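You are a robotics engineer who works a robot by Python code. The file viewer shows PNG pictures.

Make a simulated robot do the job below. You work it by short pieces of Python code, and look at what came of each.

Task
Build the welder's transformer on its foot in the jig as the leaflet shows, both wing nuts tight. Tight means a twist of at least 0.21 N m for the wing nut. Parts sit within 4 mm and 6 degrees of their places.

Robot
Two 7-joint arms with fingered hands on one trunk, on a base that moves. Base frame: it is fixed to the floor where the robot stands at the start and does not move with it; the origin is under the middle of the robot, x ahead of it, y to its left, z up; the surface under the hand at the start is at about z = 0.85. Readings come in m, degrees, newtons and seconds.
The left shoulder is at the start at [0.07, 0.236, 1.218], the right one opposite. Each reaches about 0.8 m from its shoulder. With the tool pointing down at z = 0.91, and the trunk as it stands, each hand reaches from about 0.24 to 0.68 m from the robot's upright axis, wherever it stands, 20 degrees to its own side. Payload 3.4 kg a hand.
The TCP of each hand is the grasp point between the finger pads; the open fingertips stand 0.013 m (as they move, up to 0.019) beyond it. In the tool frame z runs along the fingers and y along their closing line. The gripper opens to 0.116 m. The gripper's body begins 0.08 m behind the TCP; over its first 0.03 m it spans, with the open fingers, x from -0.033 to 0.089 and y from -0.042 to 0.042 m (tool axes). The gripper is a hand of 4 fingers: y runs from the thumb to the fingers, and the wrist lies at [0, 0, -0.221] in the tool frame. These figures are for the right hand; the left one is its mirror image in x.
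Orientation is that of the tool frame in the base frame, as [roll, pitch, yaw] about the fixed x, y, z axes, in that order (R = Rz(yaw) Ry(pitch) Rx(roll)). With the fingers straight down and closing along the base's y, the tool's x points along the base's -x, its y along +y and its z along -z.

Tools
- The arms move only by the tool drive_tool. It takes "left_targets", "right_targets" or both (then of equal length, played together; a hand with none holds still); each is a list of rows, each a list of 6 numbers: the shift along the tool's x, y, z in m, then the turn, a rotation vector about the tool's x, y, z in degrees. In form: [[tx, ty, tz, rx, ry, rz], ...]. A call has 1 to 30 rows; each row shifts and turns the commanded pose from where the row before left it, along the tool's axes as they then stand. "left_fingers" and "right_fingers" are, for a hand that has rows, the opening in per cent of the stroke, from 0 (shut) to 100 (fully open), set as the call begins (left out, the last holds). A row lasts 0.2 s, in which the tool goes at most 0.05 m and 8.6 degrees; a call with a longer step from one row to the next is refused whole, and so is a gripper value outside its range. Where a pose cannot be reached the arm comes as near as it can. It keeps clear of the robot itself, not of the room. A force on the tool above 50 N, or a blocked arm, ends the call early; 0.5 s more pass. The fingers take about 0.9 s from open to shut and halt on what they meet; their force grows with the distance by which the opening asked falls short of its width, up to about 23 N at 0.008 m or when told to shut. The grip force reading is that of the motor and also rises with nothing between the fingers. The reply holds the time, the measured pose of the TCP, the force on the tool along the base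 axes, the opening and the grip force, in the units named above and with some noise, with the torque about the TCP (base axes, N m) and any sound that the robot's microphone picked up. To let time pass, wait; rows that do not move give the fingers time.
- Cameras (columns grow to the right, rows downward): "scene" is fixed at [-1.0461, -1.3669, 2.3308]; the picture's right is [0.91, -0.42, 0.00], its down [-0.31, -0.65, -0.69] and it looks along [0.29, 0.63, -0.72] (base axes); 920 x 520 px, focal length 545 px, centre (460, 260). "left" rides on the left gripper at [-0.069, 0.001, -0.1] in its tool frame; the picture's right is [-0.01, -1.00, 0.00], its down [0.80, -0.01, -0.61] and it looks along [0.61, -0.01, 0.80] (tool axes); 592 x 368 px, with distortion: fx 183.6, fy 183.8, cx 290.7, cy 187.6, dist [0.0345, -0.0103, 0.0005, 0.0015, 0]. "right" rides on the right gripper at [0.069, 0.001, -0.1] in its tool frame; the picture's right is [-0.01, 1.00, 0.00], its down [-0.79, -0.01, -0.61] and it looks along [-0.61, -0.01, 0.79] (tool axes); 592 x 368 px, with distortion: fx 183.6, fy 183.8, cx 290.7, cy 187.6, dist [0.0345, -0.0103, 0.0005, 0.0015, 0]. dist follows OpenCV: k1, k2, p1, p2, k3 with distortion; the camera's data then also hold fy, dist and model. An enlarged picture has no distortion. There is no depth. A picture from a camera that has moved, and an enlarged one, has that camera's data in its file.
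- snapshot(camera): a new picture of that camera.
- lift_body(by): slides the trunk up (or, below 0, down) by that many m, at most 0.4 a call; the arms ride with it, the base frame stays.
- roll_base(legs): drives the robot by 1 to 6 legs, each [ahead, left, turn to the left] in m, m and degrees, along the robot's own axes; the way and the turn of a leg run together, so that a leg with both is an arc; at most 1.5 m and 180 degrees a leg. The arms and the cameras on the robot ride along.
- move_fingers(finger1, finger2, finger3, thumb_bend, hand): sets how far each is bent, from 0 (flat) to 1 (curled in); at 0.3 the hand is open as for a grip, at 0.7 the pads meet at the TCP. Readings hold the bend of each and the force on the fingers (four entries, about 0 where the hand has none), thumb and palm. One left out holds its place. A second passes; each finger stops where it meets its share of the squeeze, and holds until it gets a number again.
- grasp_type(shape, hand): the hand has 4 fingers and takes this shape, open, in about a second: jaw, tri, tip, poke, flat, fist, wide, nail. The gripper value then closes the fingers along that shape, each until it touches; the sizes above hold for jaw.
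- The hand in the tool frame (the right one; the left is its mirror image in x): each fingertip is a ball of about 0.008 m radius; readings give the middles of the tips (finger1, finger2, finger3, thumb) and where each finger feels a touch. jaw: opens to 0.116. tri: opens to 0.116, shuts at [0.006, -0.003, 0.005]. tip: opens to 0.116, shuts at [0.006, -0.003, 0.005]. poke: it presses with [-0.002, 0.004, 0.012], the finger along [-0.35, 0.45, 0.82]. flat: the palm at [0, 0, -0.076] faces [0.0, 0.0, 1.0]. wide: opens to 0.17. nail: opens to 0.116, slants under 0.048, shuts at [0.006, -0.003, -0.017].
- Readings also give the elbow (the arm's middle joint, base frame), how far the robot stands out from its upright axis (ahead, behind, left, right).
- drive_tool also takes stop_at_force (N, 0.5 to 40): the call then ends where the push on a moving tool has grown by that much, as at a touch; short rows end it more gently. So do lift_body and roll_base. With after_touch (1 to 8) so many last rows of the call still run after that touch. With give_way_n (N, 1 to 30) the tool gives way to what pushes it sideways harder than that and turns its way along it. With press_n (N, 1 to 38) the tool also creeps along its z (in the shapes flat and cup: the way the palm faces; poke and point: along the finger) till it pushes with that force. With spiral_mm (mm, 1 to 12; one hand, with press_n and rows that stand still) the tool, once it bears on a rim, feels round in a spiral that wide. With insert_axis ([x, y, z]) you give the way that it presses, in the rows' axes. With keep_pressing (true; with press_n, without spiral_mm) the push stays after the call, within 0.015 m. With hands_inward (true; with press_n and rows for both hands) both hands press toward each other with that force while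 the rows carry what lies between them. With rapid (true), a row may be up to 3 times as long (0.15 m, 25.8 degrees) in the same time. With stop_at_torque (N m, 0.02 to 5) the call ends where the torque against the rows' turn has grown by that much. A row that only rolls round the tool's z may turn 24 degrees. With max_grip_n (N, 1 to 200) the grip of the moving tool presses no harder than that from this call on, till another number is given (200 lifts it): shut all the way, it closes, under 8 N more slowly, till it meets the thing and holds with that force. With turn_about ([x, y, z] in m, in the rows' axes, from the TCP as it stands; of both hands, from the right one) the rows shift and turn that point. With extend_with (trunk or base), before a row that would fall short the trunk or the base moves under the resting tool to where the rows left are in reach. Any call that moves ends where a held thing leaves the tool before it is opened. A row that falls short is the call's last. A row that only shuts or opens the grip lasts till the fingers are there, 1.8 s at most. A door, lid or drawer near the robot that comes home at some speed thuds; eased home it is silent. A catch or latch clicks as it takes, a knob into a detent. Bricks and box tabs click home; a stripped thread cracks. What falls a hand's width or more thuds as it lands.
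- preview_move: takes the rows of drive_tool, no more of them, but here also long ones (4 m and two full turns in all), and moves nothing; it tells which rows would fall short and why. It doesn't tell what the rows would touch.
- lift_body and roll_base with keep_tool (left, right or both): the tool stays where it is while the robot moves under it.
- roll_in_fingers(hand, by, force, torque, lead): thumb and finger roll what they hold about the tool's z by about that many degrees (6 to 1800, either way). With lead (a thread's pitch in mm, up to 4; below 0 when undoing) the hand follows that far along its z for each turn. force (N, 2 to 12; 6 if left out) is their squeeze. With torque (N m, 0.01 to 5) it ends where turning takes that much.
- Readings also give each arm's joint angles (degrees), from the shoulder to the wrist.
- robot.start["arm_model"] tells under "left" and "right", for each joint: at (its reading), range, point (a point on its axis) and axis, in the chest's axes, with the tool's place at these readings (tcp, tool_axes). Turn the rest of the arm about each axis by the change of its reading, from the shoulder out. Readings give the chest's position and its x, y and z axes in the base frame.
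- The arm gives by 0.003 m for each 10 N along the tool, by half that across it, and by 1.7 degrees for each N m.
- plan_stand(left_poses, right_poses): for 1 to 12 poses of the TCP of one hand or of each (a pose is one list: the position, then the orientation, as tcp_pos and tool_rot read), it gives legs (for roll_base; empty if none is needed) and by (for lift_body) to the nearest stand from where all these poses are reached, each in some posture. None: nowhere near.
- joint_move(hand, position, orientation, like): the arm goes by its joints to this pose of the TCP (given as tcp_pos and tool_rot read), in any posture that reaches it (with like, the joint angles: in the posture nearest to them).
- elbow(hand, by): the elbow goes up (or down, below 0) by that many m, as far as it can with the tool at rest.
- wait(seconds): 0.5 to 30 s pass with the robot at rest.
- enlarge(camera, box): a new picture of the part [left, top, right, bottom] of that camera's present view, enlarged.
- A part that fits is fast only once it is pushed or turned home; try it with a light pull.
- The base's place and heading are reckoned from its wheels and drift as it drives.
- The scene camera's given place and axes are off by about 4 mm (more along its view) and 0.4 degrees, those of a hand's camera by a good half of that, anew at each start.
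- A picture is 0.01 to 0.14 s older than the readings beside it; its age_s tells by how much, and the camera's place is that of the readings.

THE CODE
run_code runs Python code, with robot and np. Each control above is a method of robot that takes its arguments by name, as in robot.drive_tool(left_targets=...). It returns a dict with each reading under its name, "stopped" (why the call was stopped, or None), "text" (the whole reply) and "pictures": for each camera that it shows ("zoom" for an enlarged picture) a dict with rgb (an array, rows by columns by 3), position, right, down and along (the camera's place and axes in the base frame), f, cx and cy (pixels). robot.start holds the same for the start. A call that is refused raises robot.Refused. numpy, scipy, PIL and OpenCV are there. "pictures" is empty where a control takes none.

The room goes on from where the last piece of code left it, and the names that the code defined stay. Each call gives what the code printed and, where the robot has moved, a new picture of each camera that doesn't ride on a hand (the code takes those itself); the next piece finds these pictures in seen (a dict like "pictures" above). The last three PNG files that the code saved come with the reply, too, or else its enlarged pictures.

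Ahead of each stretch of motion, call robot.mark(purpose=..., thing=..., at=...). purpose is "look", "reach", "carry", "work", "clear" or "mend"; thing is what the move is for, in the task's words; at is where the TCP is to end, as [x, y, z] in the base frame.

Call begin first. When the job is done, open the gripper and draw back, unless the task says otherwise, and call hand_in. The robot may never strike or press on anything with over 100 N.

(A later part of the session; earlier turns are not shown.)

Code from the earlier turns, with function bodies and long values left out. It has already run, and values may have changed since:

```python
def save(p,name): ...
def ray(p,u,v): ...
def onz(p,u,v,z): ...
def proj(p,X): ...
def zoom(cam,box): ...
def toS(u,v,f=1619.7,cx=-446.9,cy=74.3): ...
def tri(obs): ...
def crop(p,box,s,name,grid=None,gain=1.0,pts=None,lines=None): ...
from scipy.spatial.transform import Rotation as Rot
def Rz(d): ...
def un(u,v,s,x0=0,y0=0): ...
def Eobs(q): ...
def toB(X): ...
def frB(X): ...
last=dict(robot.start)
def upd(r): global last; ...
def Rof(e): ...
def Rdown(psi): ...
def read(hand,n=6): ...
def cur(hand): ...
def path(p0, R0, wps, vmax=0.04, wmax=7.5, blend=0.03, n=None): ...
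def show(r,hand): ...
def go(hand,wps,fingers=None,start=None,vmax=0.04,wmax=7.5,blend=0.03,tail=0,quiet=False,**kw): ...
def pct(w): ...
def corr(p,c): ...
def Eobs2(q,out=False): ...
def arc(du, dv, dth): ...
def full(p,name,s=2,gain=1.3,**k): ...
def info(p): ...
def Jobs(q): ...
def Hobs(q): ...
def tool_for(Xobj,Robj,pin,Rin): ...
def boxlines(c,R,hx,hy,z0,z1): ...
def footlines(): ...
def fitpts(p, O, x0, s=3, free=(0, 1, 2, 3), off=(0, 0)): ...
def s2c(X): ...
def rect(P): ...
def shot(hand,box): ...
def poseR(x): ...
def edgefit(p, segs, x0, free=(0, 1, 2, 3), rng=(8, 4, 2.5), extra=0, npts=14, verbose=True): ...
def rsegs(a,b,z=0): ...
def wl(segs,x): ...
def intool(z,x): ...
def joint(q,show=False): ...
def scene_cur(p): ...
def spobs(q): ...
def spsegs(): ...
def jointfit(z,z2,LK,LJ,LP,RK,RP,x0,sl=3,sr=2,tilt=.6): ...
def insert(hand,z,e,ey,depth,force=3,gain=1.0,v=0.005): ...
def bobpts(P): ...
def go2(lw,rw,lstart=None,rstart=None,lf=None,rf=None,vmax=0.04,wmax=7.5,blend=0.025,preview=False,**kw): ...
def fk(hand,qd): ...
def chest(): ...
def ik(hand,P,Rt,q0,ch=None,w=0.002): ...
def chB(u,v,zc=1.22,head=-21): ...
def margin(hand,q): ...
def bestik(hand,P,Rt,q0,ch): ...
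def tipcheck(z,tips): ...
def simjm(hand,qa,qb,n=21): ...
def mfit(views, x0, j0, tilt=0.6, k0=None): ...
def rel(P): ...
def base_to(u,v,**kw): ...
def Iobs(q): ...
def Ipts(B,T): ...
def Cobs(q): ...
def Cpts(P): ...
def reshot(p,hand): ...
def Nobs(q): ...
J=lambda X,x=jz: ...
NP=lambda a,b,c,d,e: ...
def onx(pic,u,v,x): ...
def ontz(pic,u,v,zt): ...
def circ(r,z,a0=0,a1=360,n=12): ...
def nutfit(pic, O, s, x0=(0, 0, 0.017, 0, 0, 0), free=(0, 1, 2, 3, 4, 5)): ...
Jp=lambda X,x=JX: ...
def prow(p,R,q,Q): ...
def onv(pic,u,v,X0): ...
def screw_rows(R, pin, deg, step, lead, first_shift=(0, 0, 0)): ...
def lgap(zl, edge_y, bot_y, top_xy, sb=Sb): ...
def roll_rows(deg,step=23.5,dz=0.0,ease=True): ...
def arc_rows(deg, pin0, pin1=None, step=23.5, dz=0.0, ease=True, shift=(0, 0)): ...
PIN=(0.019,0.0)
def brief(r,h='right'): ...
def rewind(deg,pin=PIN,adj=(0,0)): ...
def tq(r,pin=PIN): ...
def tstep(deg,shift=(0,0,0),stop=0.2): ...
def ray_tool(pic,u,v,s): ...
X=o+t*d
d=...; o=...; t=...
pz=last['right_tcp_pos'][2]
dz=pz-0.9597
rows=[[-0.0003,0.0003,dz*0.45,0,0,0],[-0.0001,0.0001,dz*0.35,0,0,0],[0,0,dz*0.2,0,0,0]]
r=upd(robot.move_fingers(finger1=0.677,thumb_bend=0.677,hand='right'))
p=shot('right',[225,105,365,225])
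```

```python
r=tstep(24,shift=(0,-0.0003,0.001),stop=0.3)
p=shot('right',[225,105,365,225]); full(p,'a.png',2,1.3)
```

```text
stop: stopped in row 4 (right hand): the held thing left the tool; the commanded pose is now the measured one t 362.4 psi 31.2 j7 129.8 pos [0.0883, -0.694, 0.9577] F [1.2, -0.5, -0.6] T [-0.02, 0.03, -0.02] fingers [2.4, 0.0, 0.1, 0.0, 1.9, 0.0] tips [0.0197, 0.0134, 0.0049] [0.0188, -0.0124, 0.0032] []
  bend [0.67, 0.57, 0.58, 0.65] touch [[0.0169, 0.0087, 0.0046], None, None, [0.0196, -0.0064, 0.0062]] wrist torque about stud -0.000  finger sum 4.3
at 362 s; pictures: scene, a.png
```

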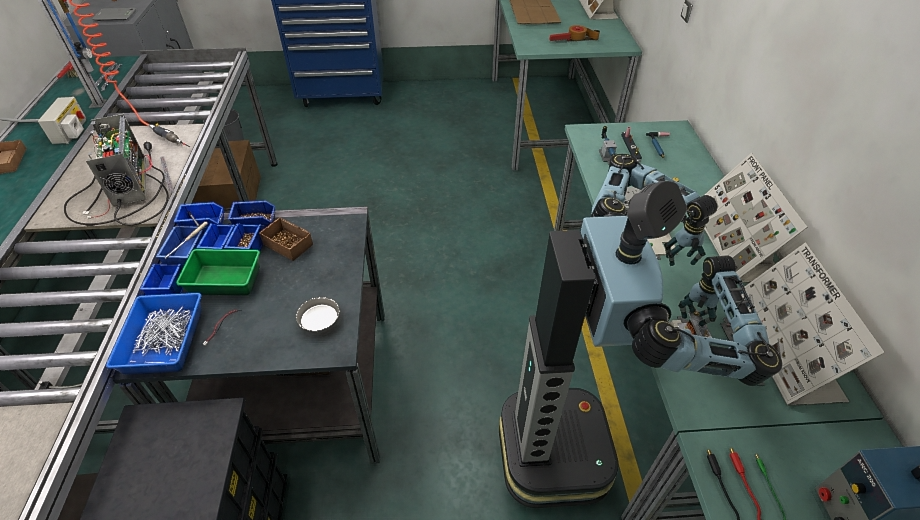

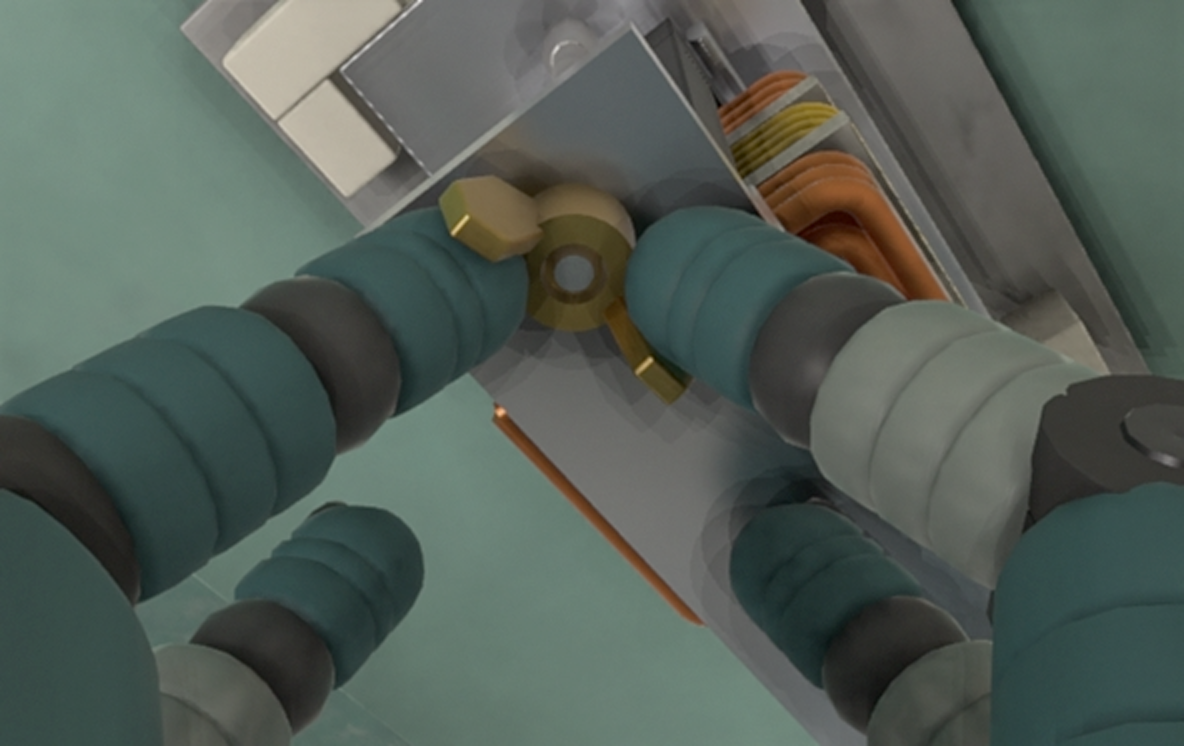

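```python
r=tstep(21,shift=(0,0,-0.0005),stop=0.3)
p=shot('right',[225,105,365,225]); full(p,'a.png',2,1.3)
```

```text
stop: stopped in row 7 (right hand): the torque grew by the amount asked; the commanded pose is now the measured one t 364.6 psi 13.5 j7 147.9 pos [0.0874, -0.6853, 0.9601] F [0.6, 1.4, 0.2] T [0.09, -0.01, 0.23] fingers [9.0, 0.0, 0.0, 0.0, 8.7, 0.1] tips [0.0191, 0.0158, 0.0055] [0.0199, -0.0118, 0.0041] []
  bend [0.65, 0.57, 0.58, 0.66] touch [[0.0136, 0.0127, 0.0046], None, None, [0.0239, -0.0098, 0.0048]] wrist torque about stud 0.207  finger sum 17.7
at 365 s; pictures: scene, a.png
```

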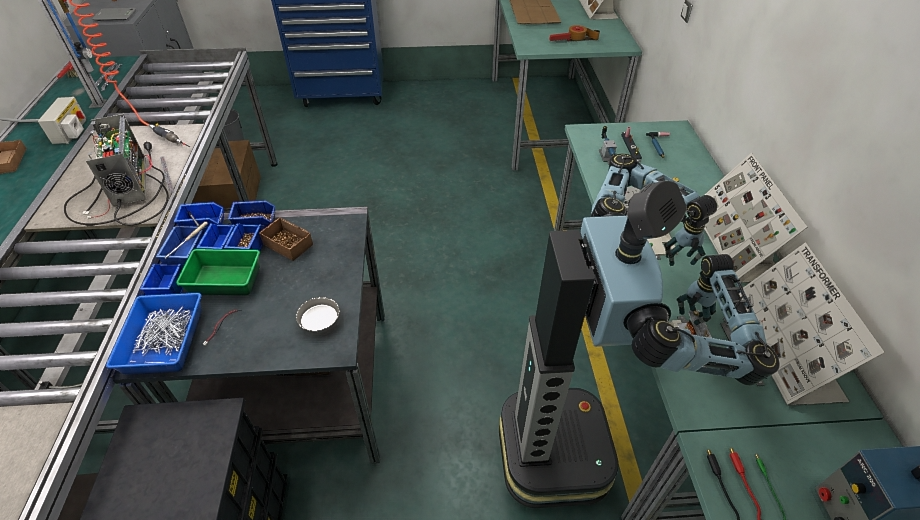

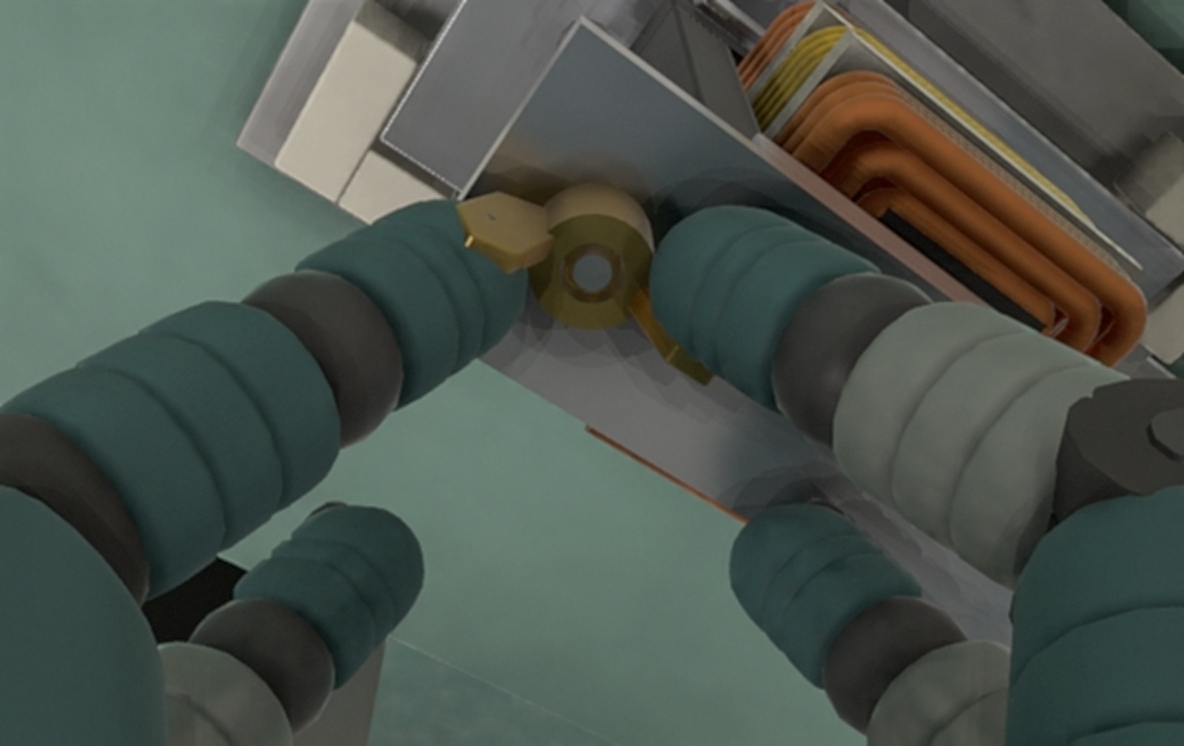

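```python
r=tstep(12,shift=(0,0.0012,0.0),stop=0.25)
p=shot('right',[225,105,365,225]); full(p,'a.png',2,1.3)
q=shot('left',[265,238,317,295]); full(q,'b.png',2,1.3)
```

```text
stop: None t 366.1 psi 2.0 j7 159.3 pos [0.0875, -0.6838, 0.9599] F [1.14, 1.12, 2.39] T [0.0, -0.09, 0.32] fingers [12.9, 0.0, 0.0, 0.1, 12.4, 0.1] tips [0.0197, 0.0132, 0.0062] [0.0196, -0.0145, 0.0049] []
  bend [0.66, 0.57, 0.58, 0.66] touch [[0.0133, 0.0109, 0.0061], None, None, [0.0247, -0.0121, 0.0048]] wrist torque about stud 0.300  finger sum 25.3
at 366 s; pictures: scene, a.png, b.png
```

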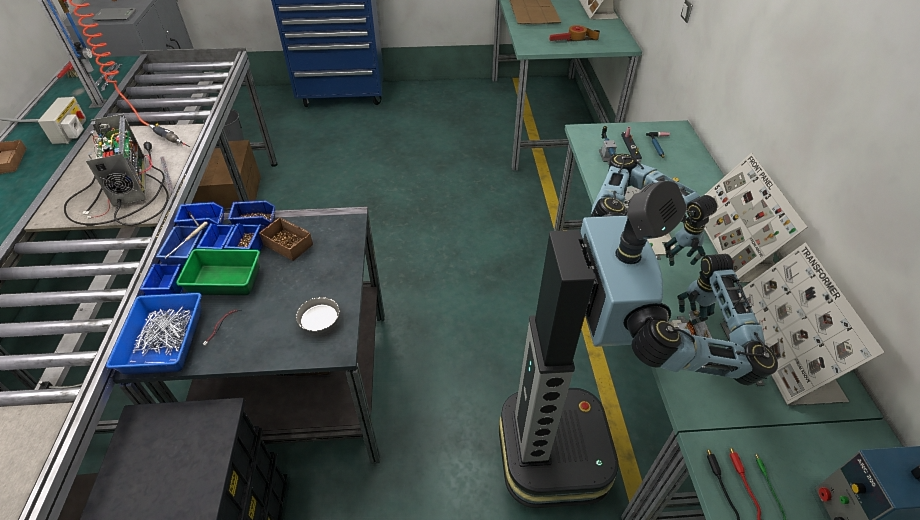

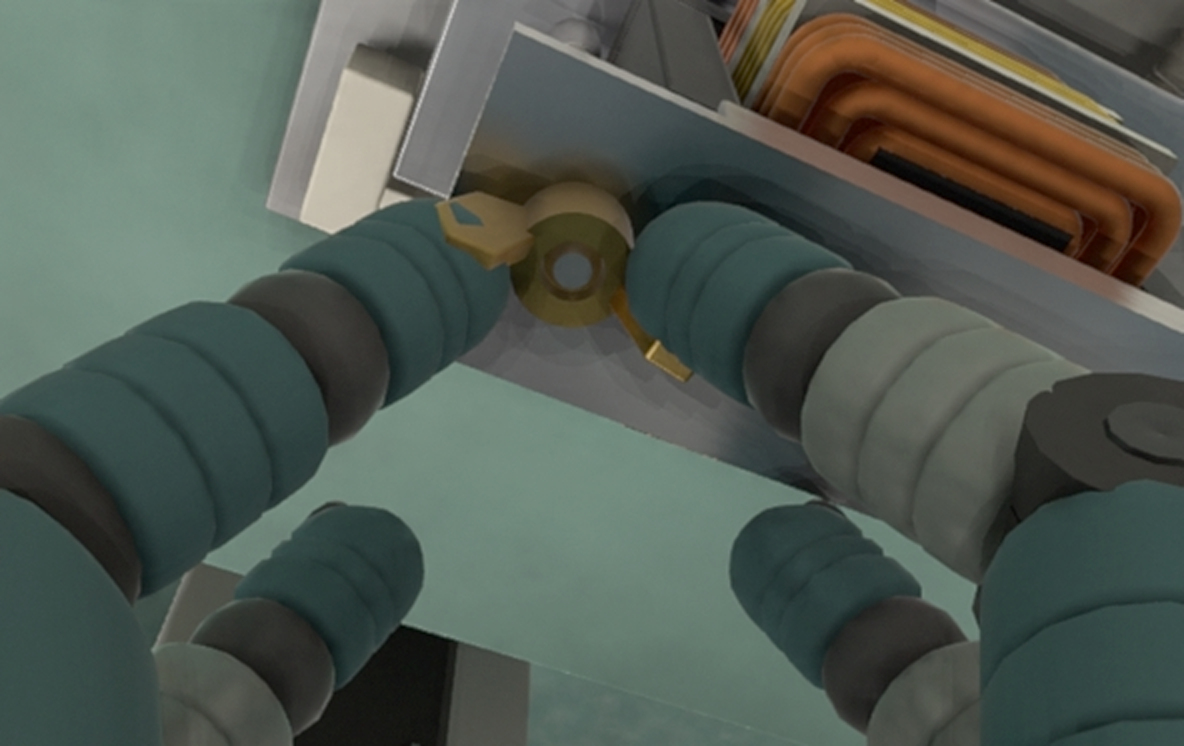

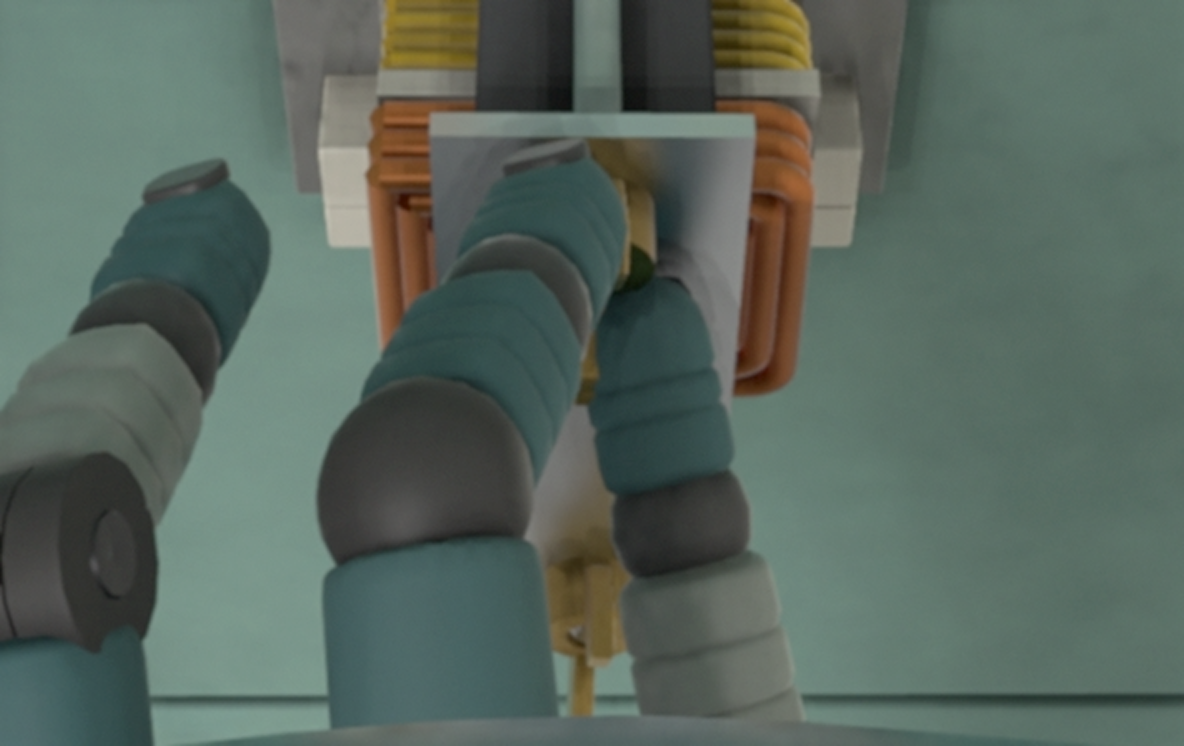

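```python
end=np.array([0.055,-0.815,1.075])
robot.mark(purpose="clear",thing="wing nut",at=[float(x) for x in end])
p0,R0=cur('right')
rows=[[0]*6]+arc_rows(-14,PIN,step=7,ease=False)+[[0,0,-0.008,0,0,-2],[0,0,-0.016,0,0,-2]]
p,R=p0.copy(),R0.copy()
for w in rows:
    p=p+R@np.array(w[:3]); R=R@Rot.from_rotvec(w[3:],degrees=True).as_matrix()
r=upd(robot.drive_tool(right_targets=rows,right_fingers=float(pct(0.037)))); brief(r)
p,R=cur('right')
r=go('right',[(p+np.array([0,0,0.04]),R),(end,R)],fingers=100,vmax=0.035,blend=0.03,quiet=True); brief(r)
a=shot('left',[245,195,335,295]); full(a,'a.png',2,1.3)
b=robot.snapshot(camera='right')['pictures']['right']; full(b,'b.png',2,1.3)
c=shot('left',[265,232,317,295]); full(c,'c.png',2,1.3)
```

```text
stop: None t 367.6 psi 19.2 j7 142.6 pos [0.087, -0.6893, 0.984] F [-0.2, 0.6, 0.0] T [0.02, 0.0, 0.0] fingers [0.0, 0.0, 0.1, 0.1, 0.0, 0.0] tips [0.0197, 0.0275, 0.0054] [0.0186, -0.0271, 0.005] []
stop: None t 369.5 psi 19.3 j7 133.3 pos [0.0557, -0.815, 1.0749] F [-0.1, 0.3, 0.3] T [-0.02, 0.0, -0.03] fingers [0.0, 0.0, 0.1, 0.0, 0.0, 0.0] tips [0.0192, 0.0663, 0.0047] [0.0188, -0.0661, 0.0048] []
at 369 s; pictures: scene, a.png, b.png, c.png
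```

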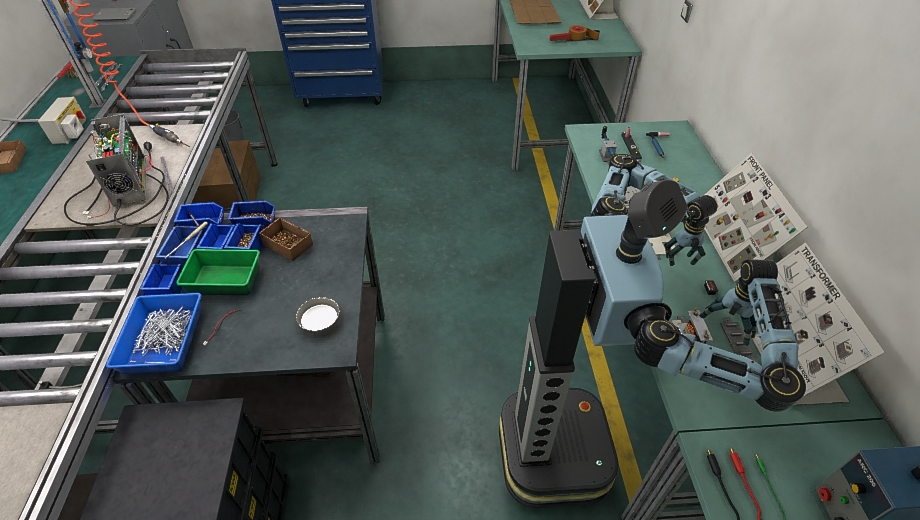

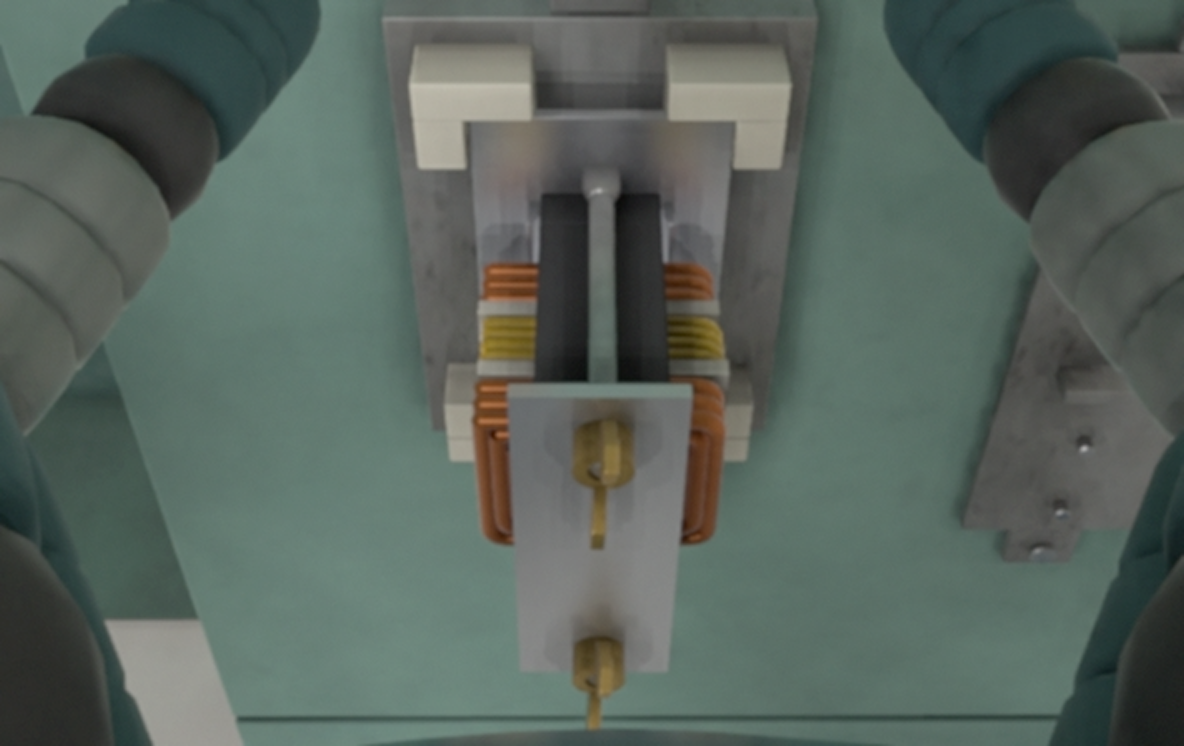

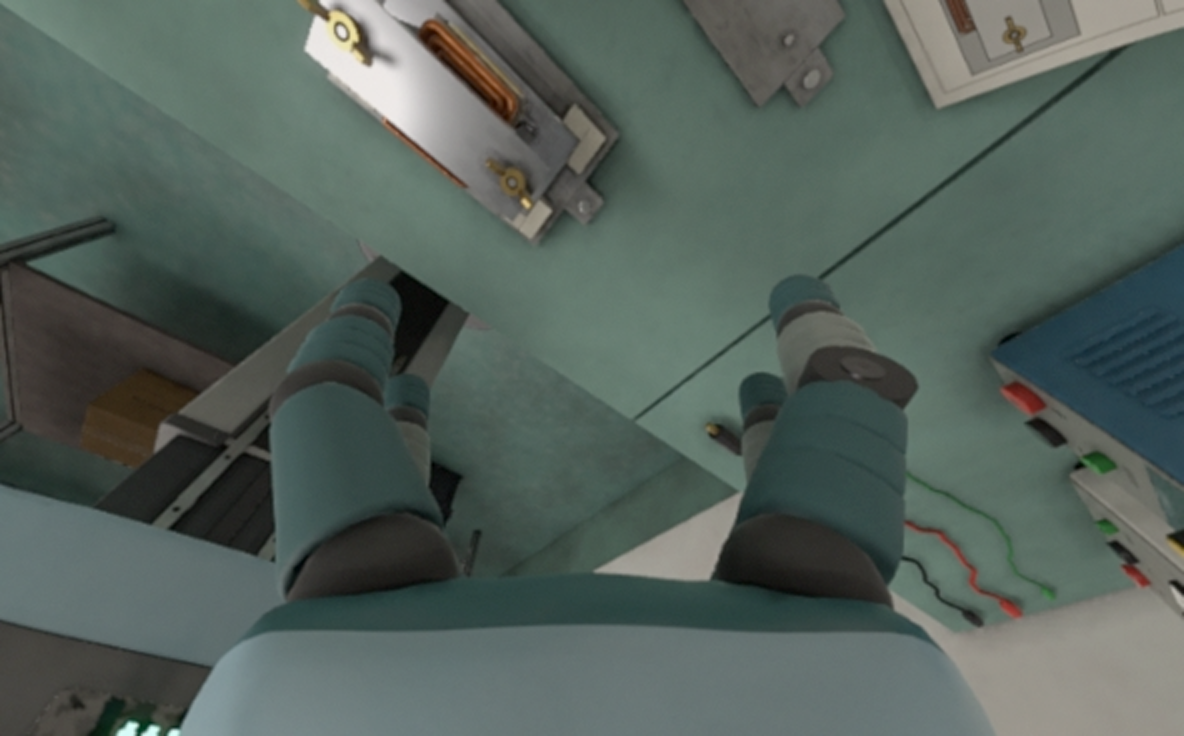

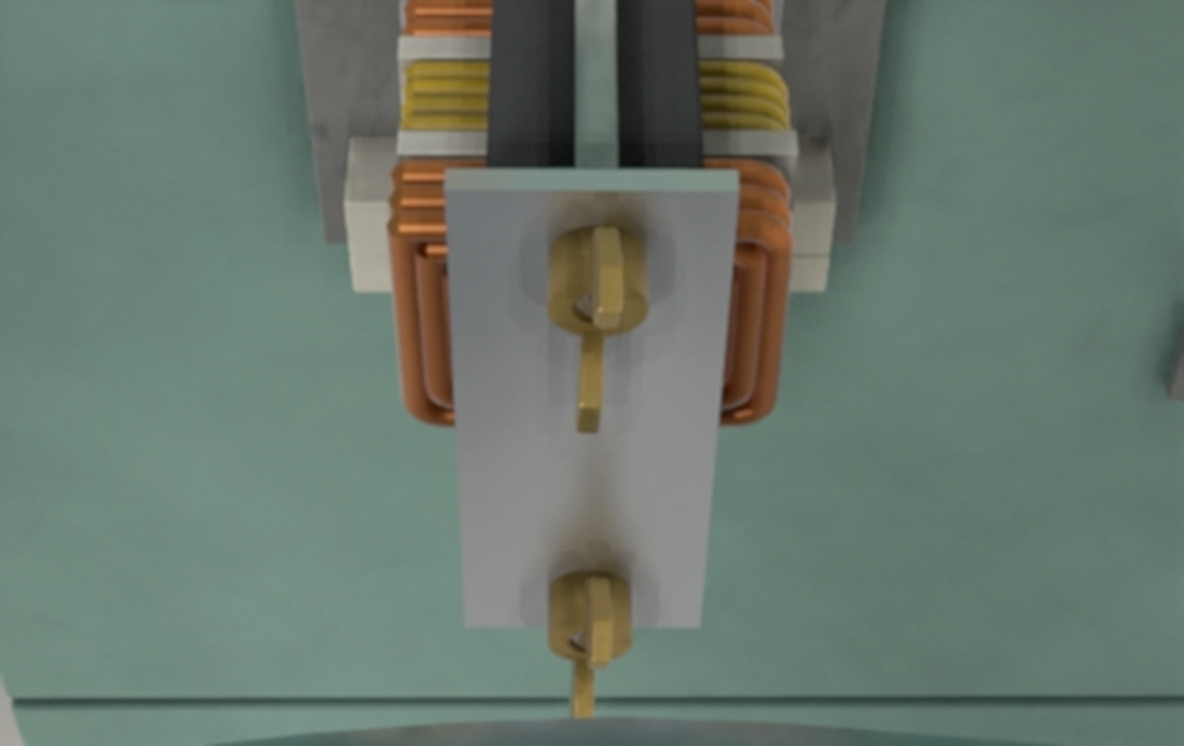

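```python
z=zoom('scene',[735,235,895,415]); full(z,'a.png',2,1.1)
z=zoom('scene',[600,200,780,380]); full(z,'b.png',2,1.3)
from PIL import Image
s0=robot.start['pictures']['scene']['rgb']; s1=robot.snapshot(camera='scene')['pictures']['scene']['rgb']
Image.fromarray(np.hstack([s0[100:520,540:920],s1[100:520,540:920]]).astype(np.uint8)).resize((1520,840),Image.LANCZOS).save('c.png')
```

```text
at 369 s; pictures: a.png, b.png, c.png
```

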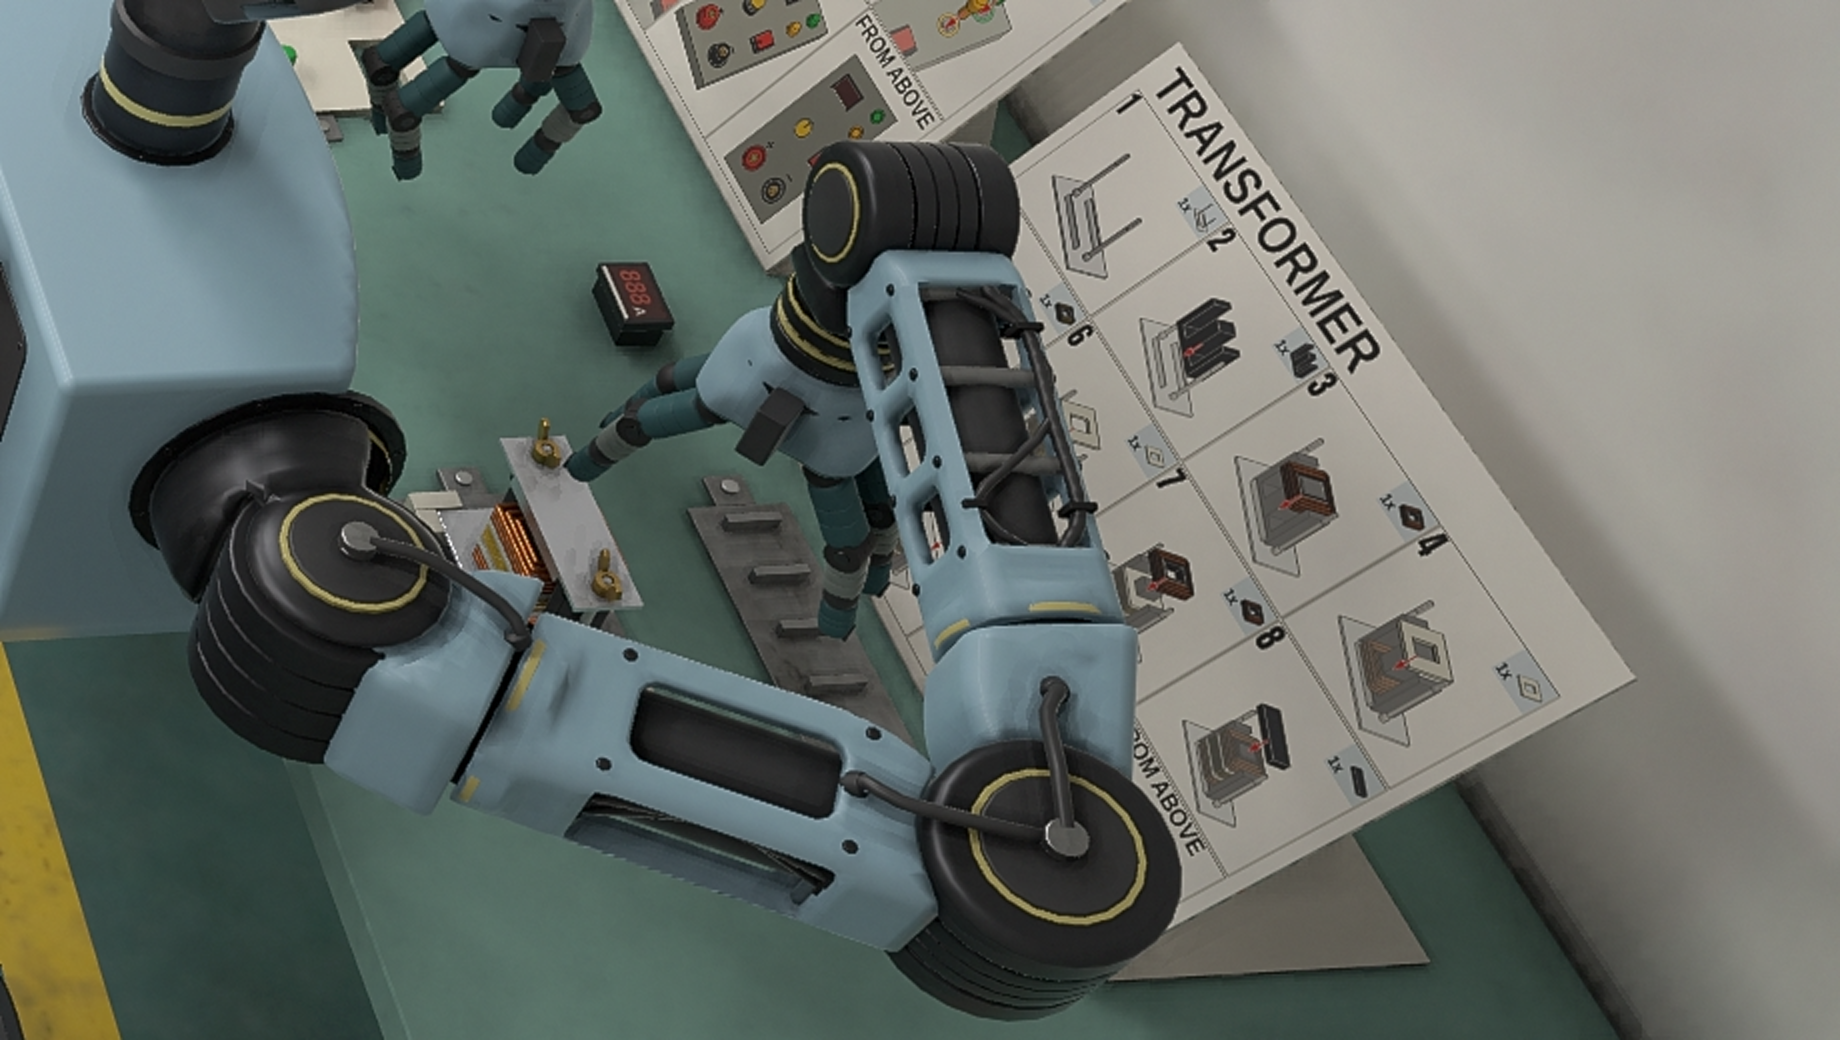

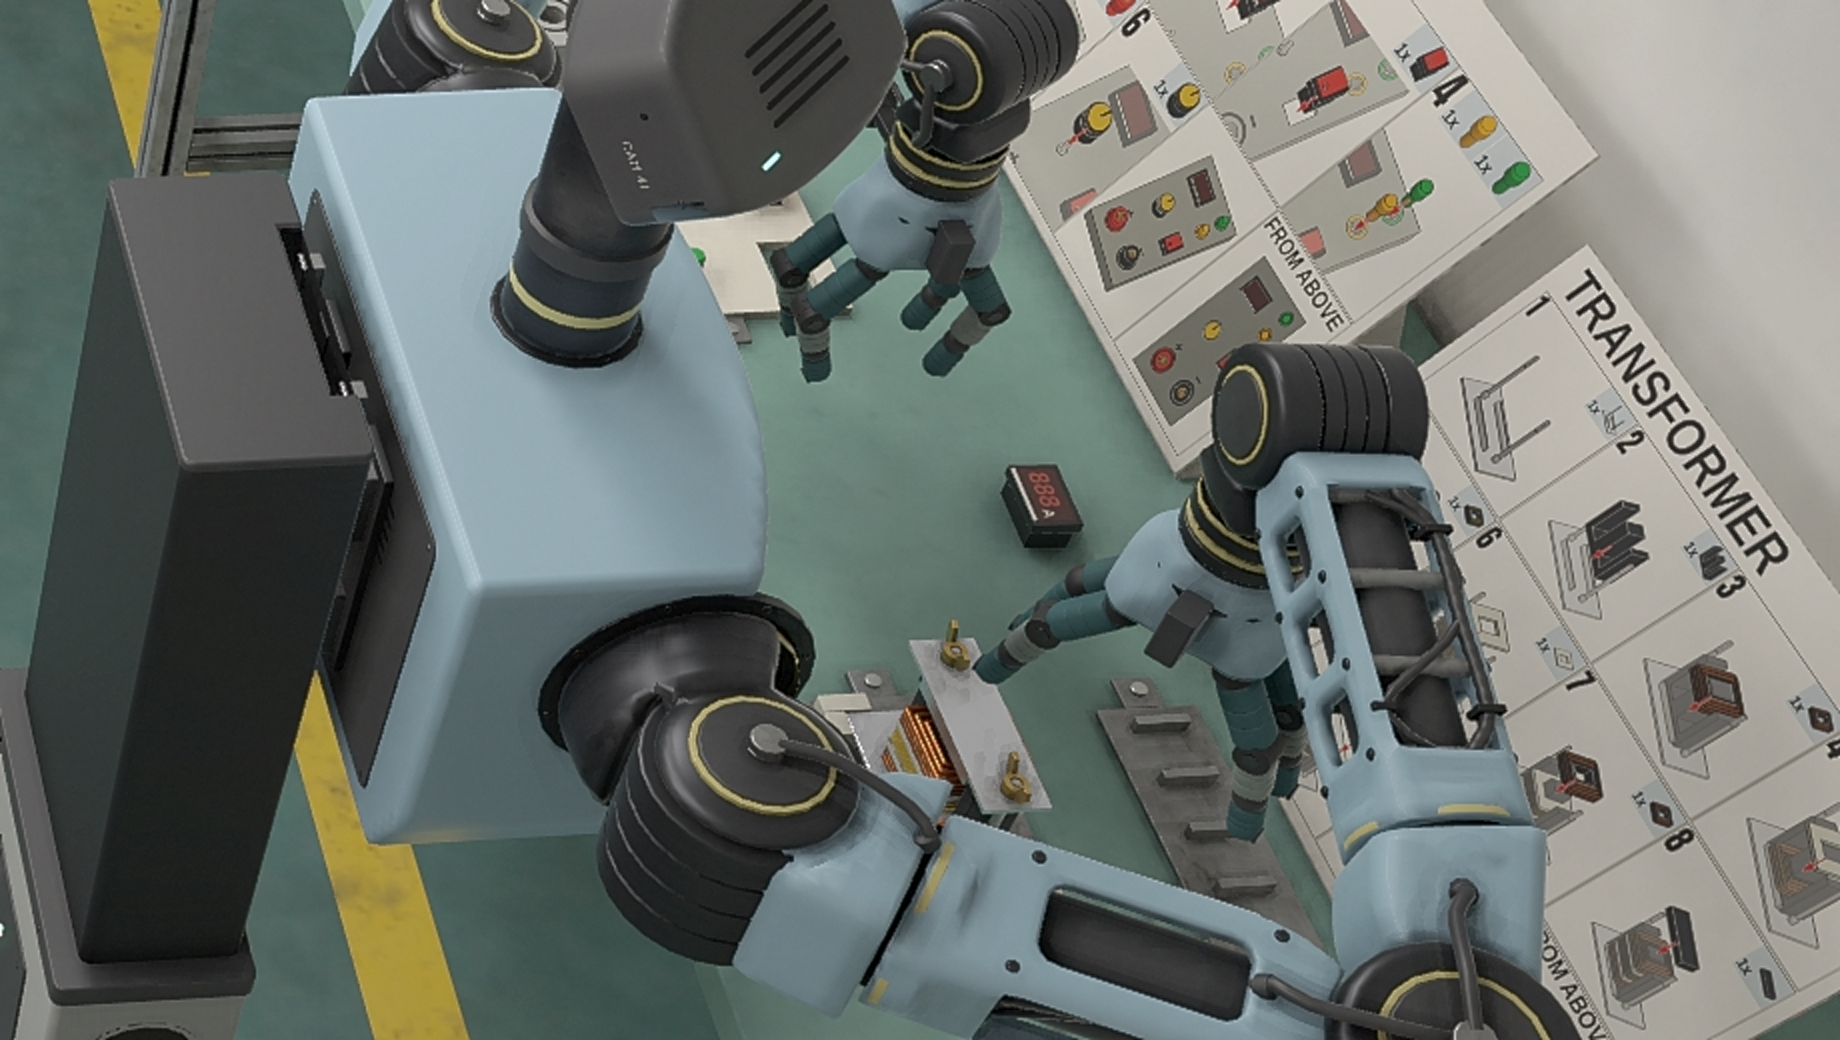

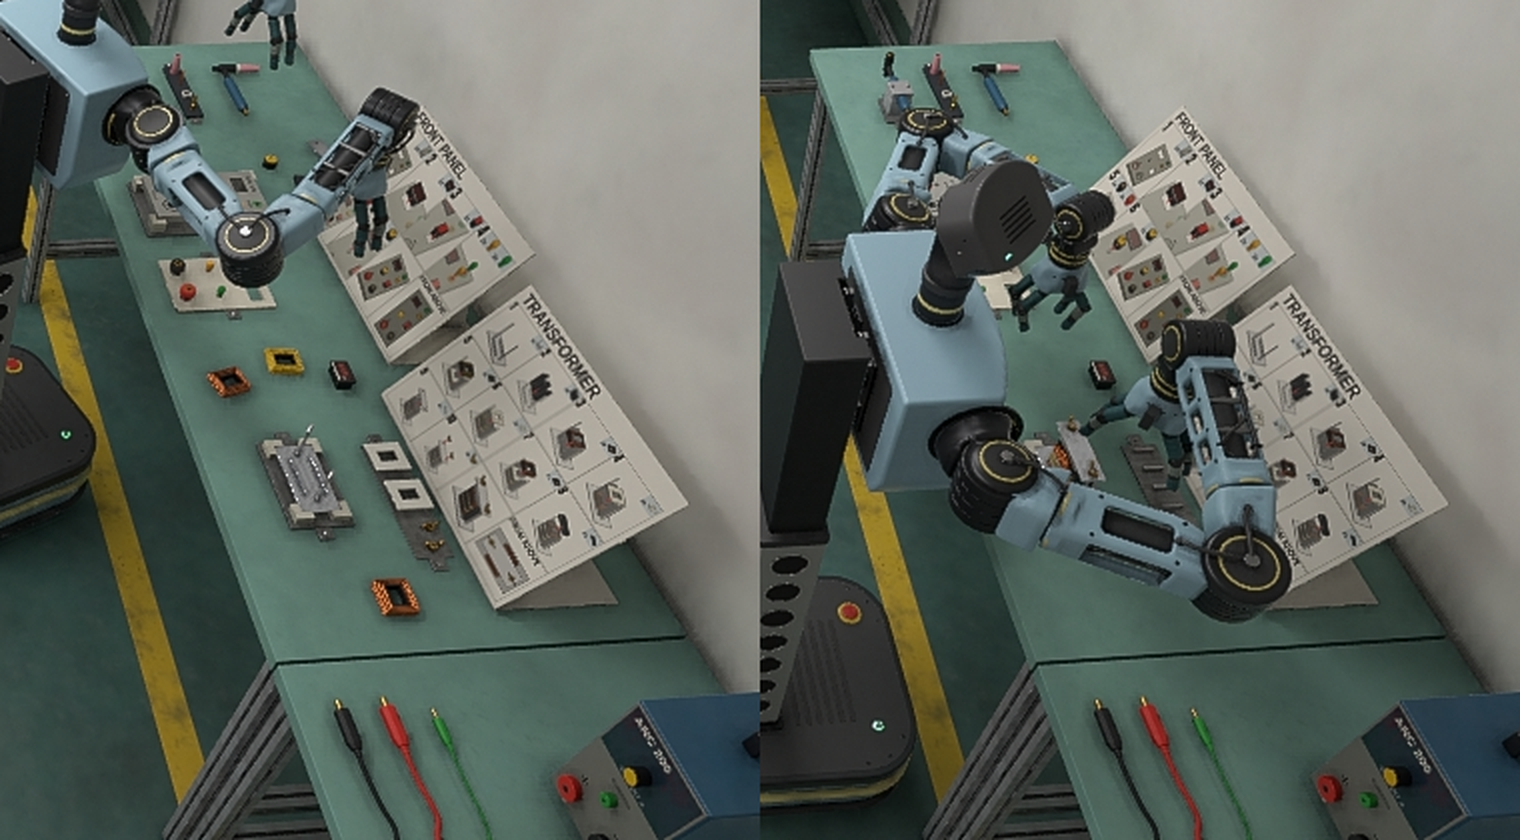

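Request:
hand_in()

```text
Handed in.
```

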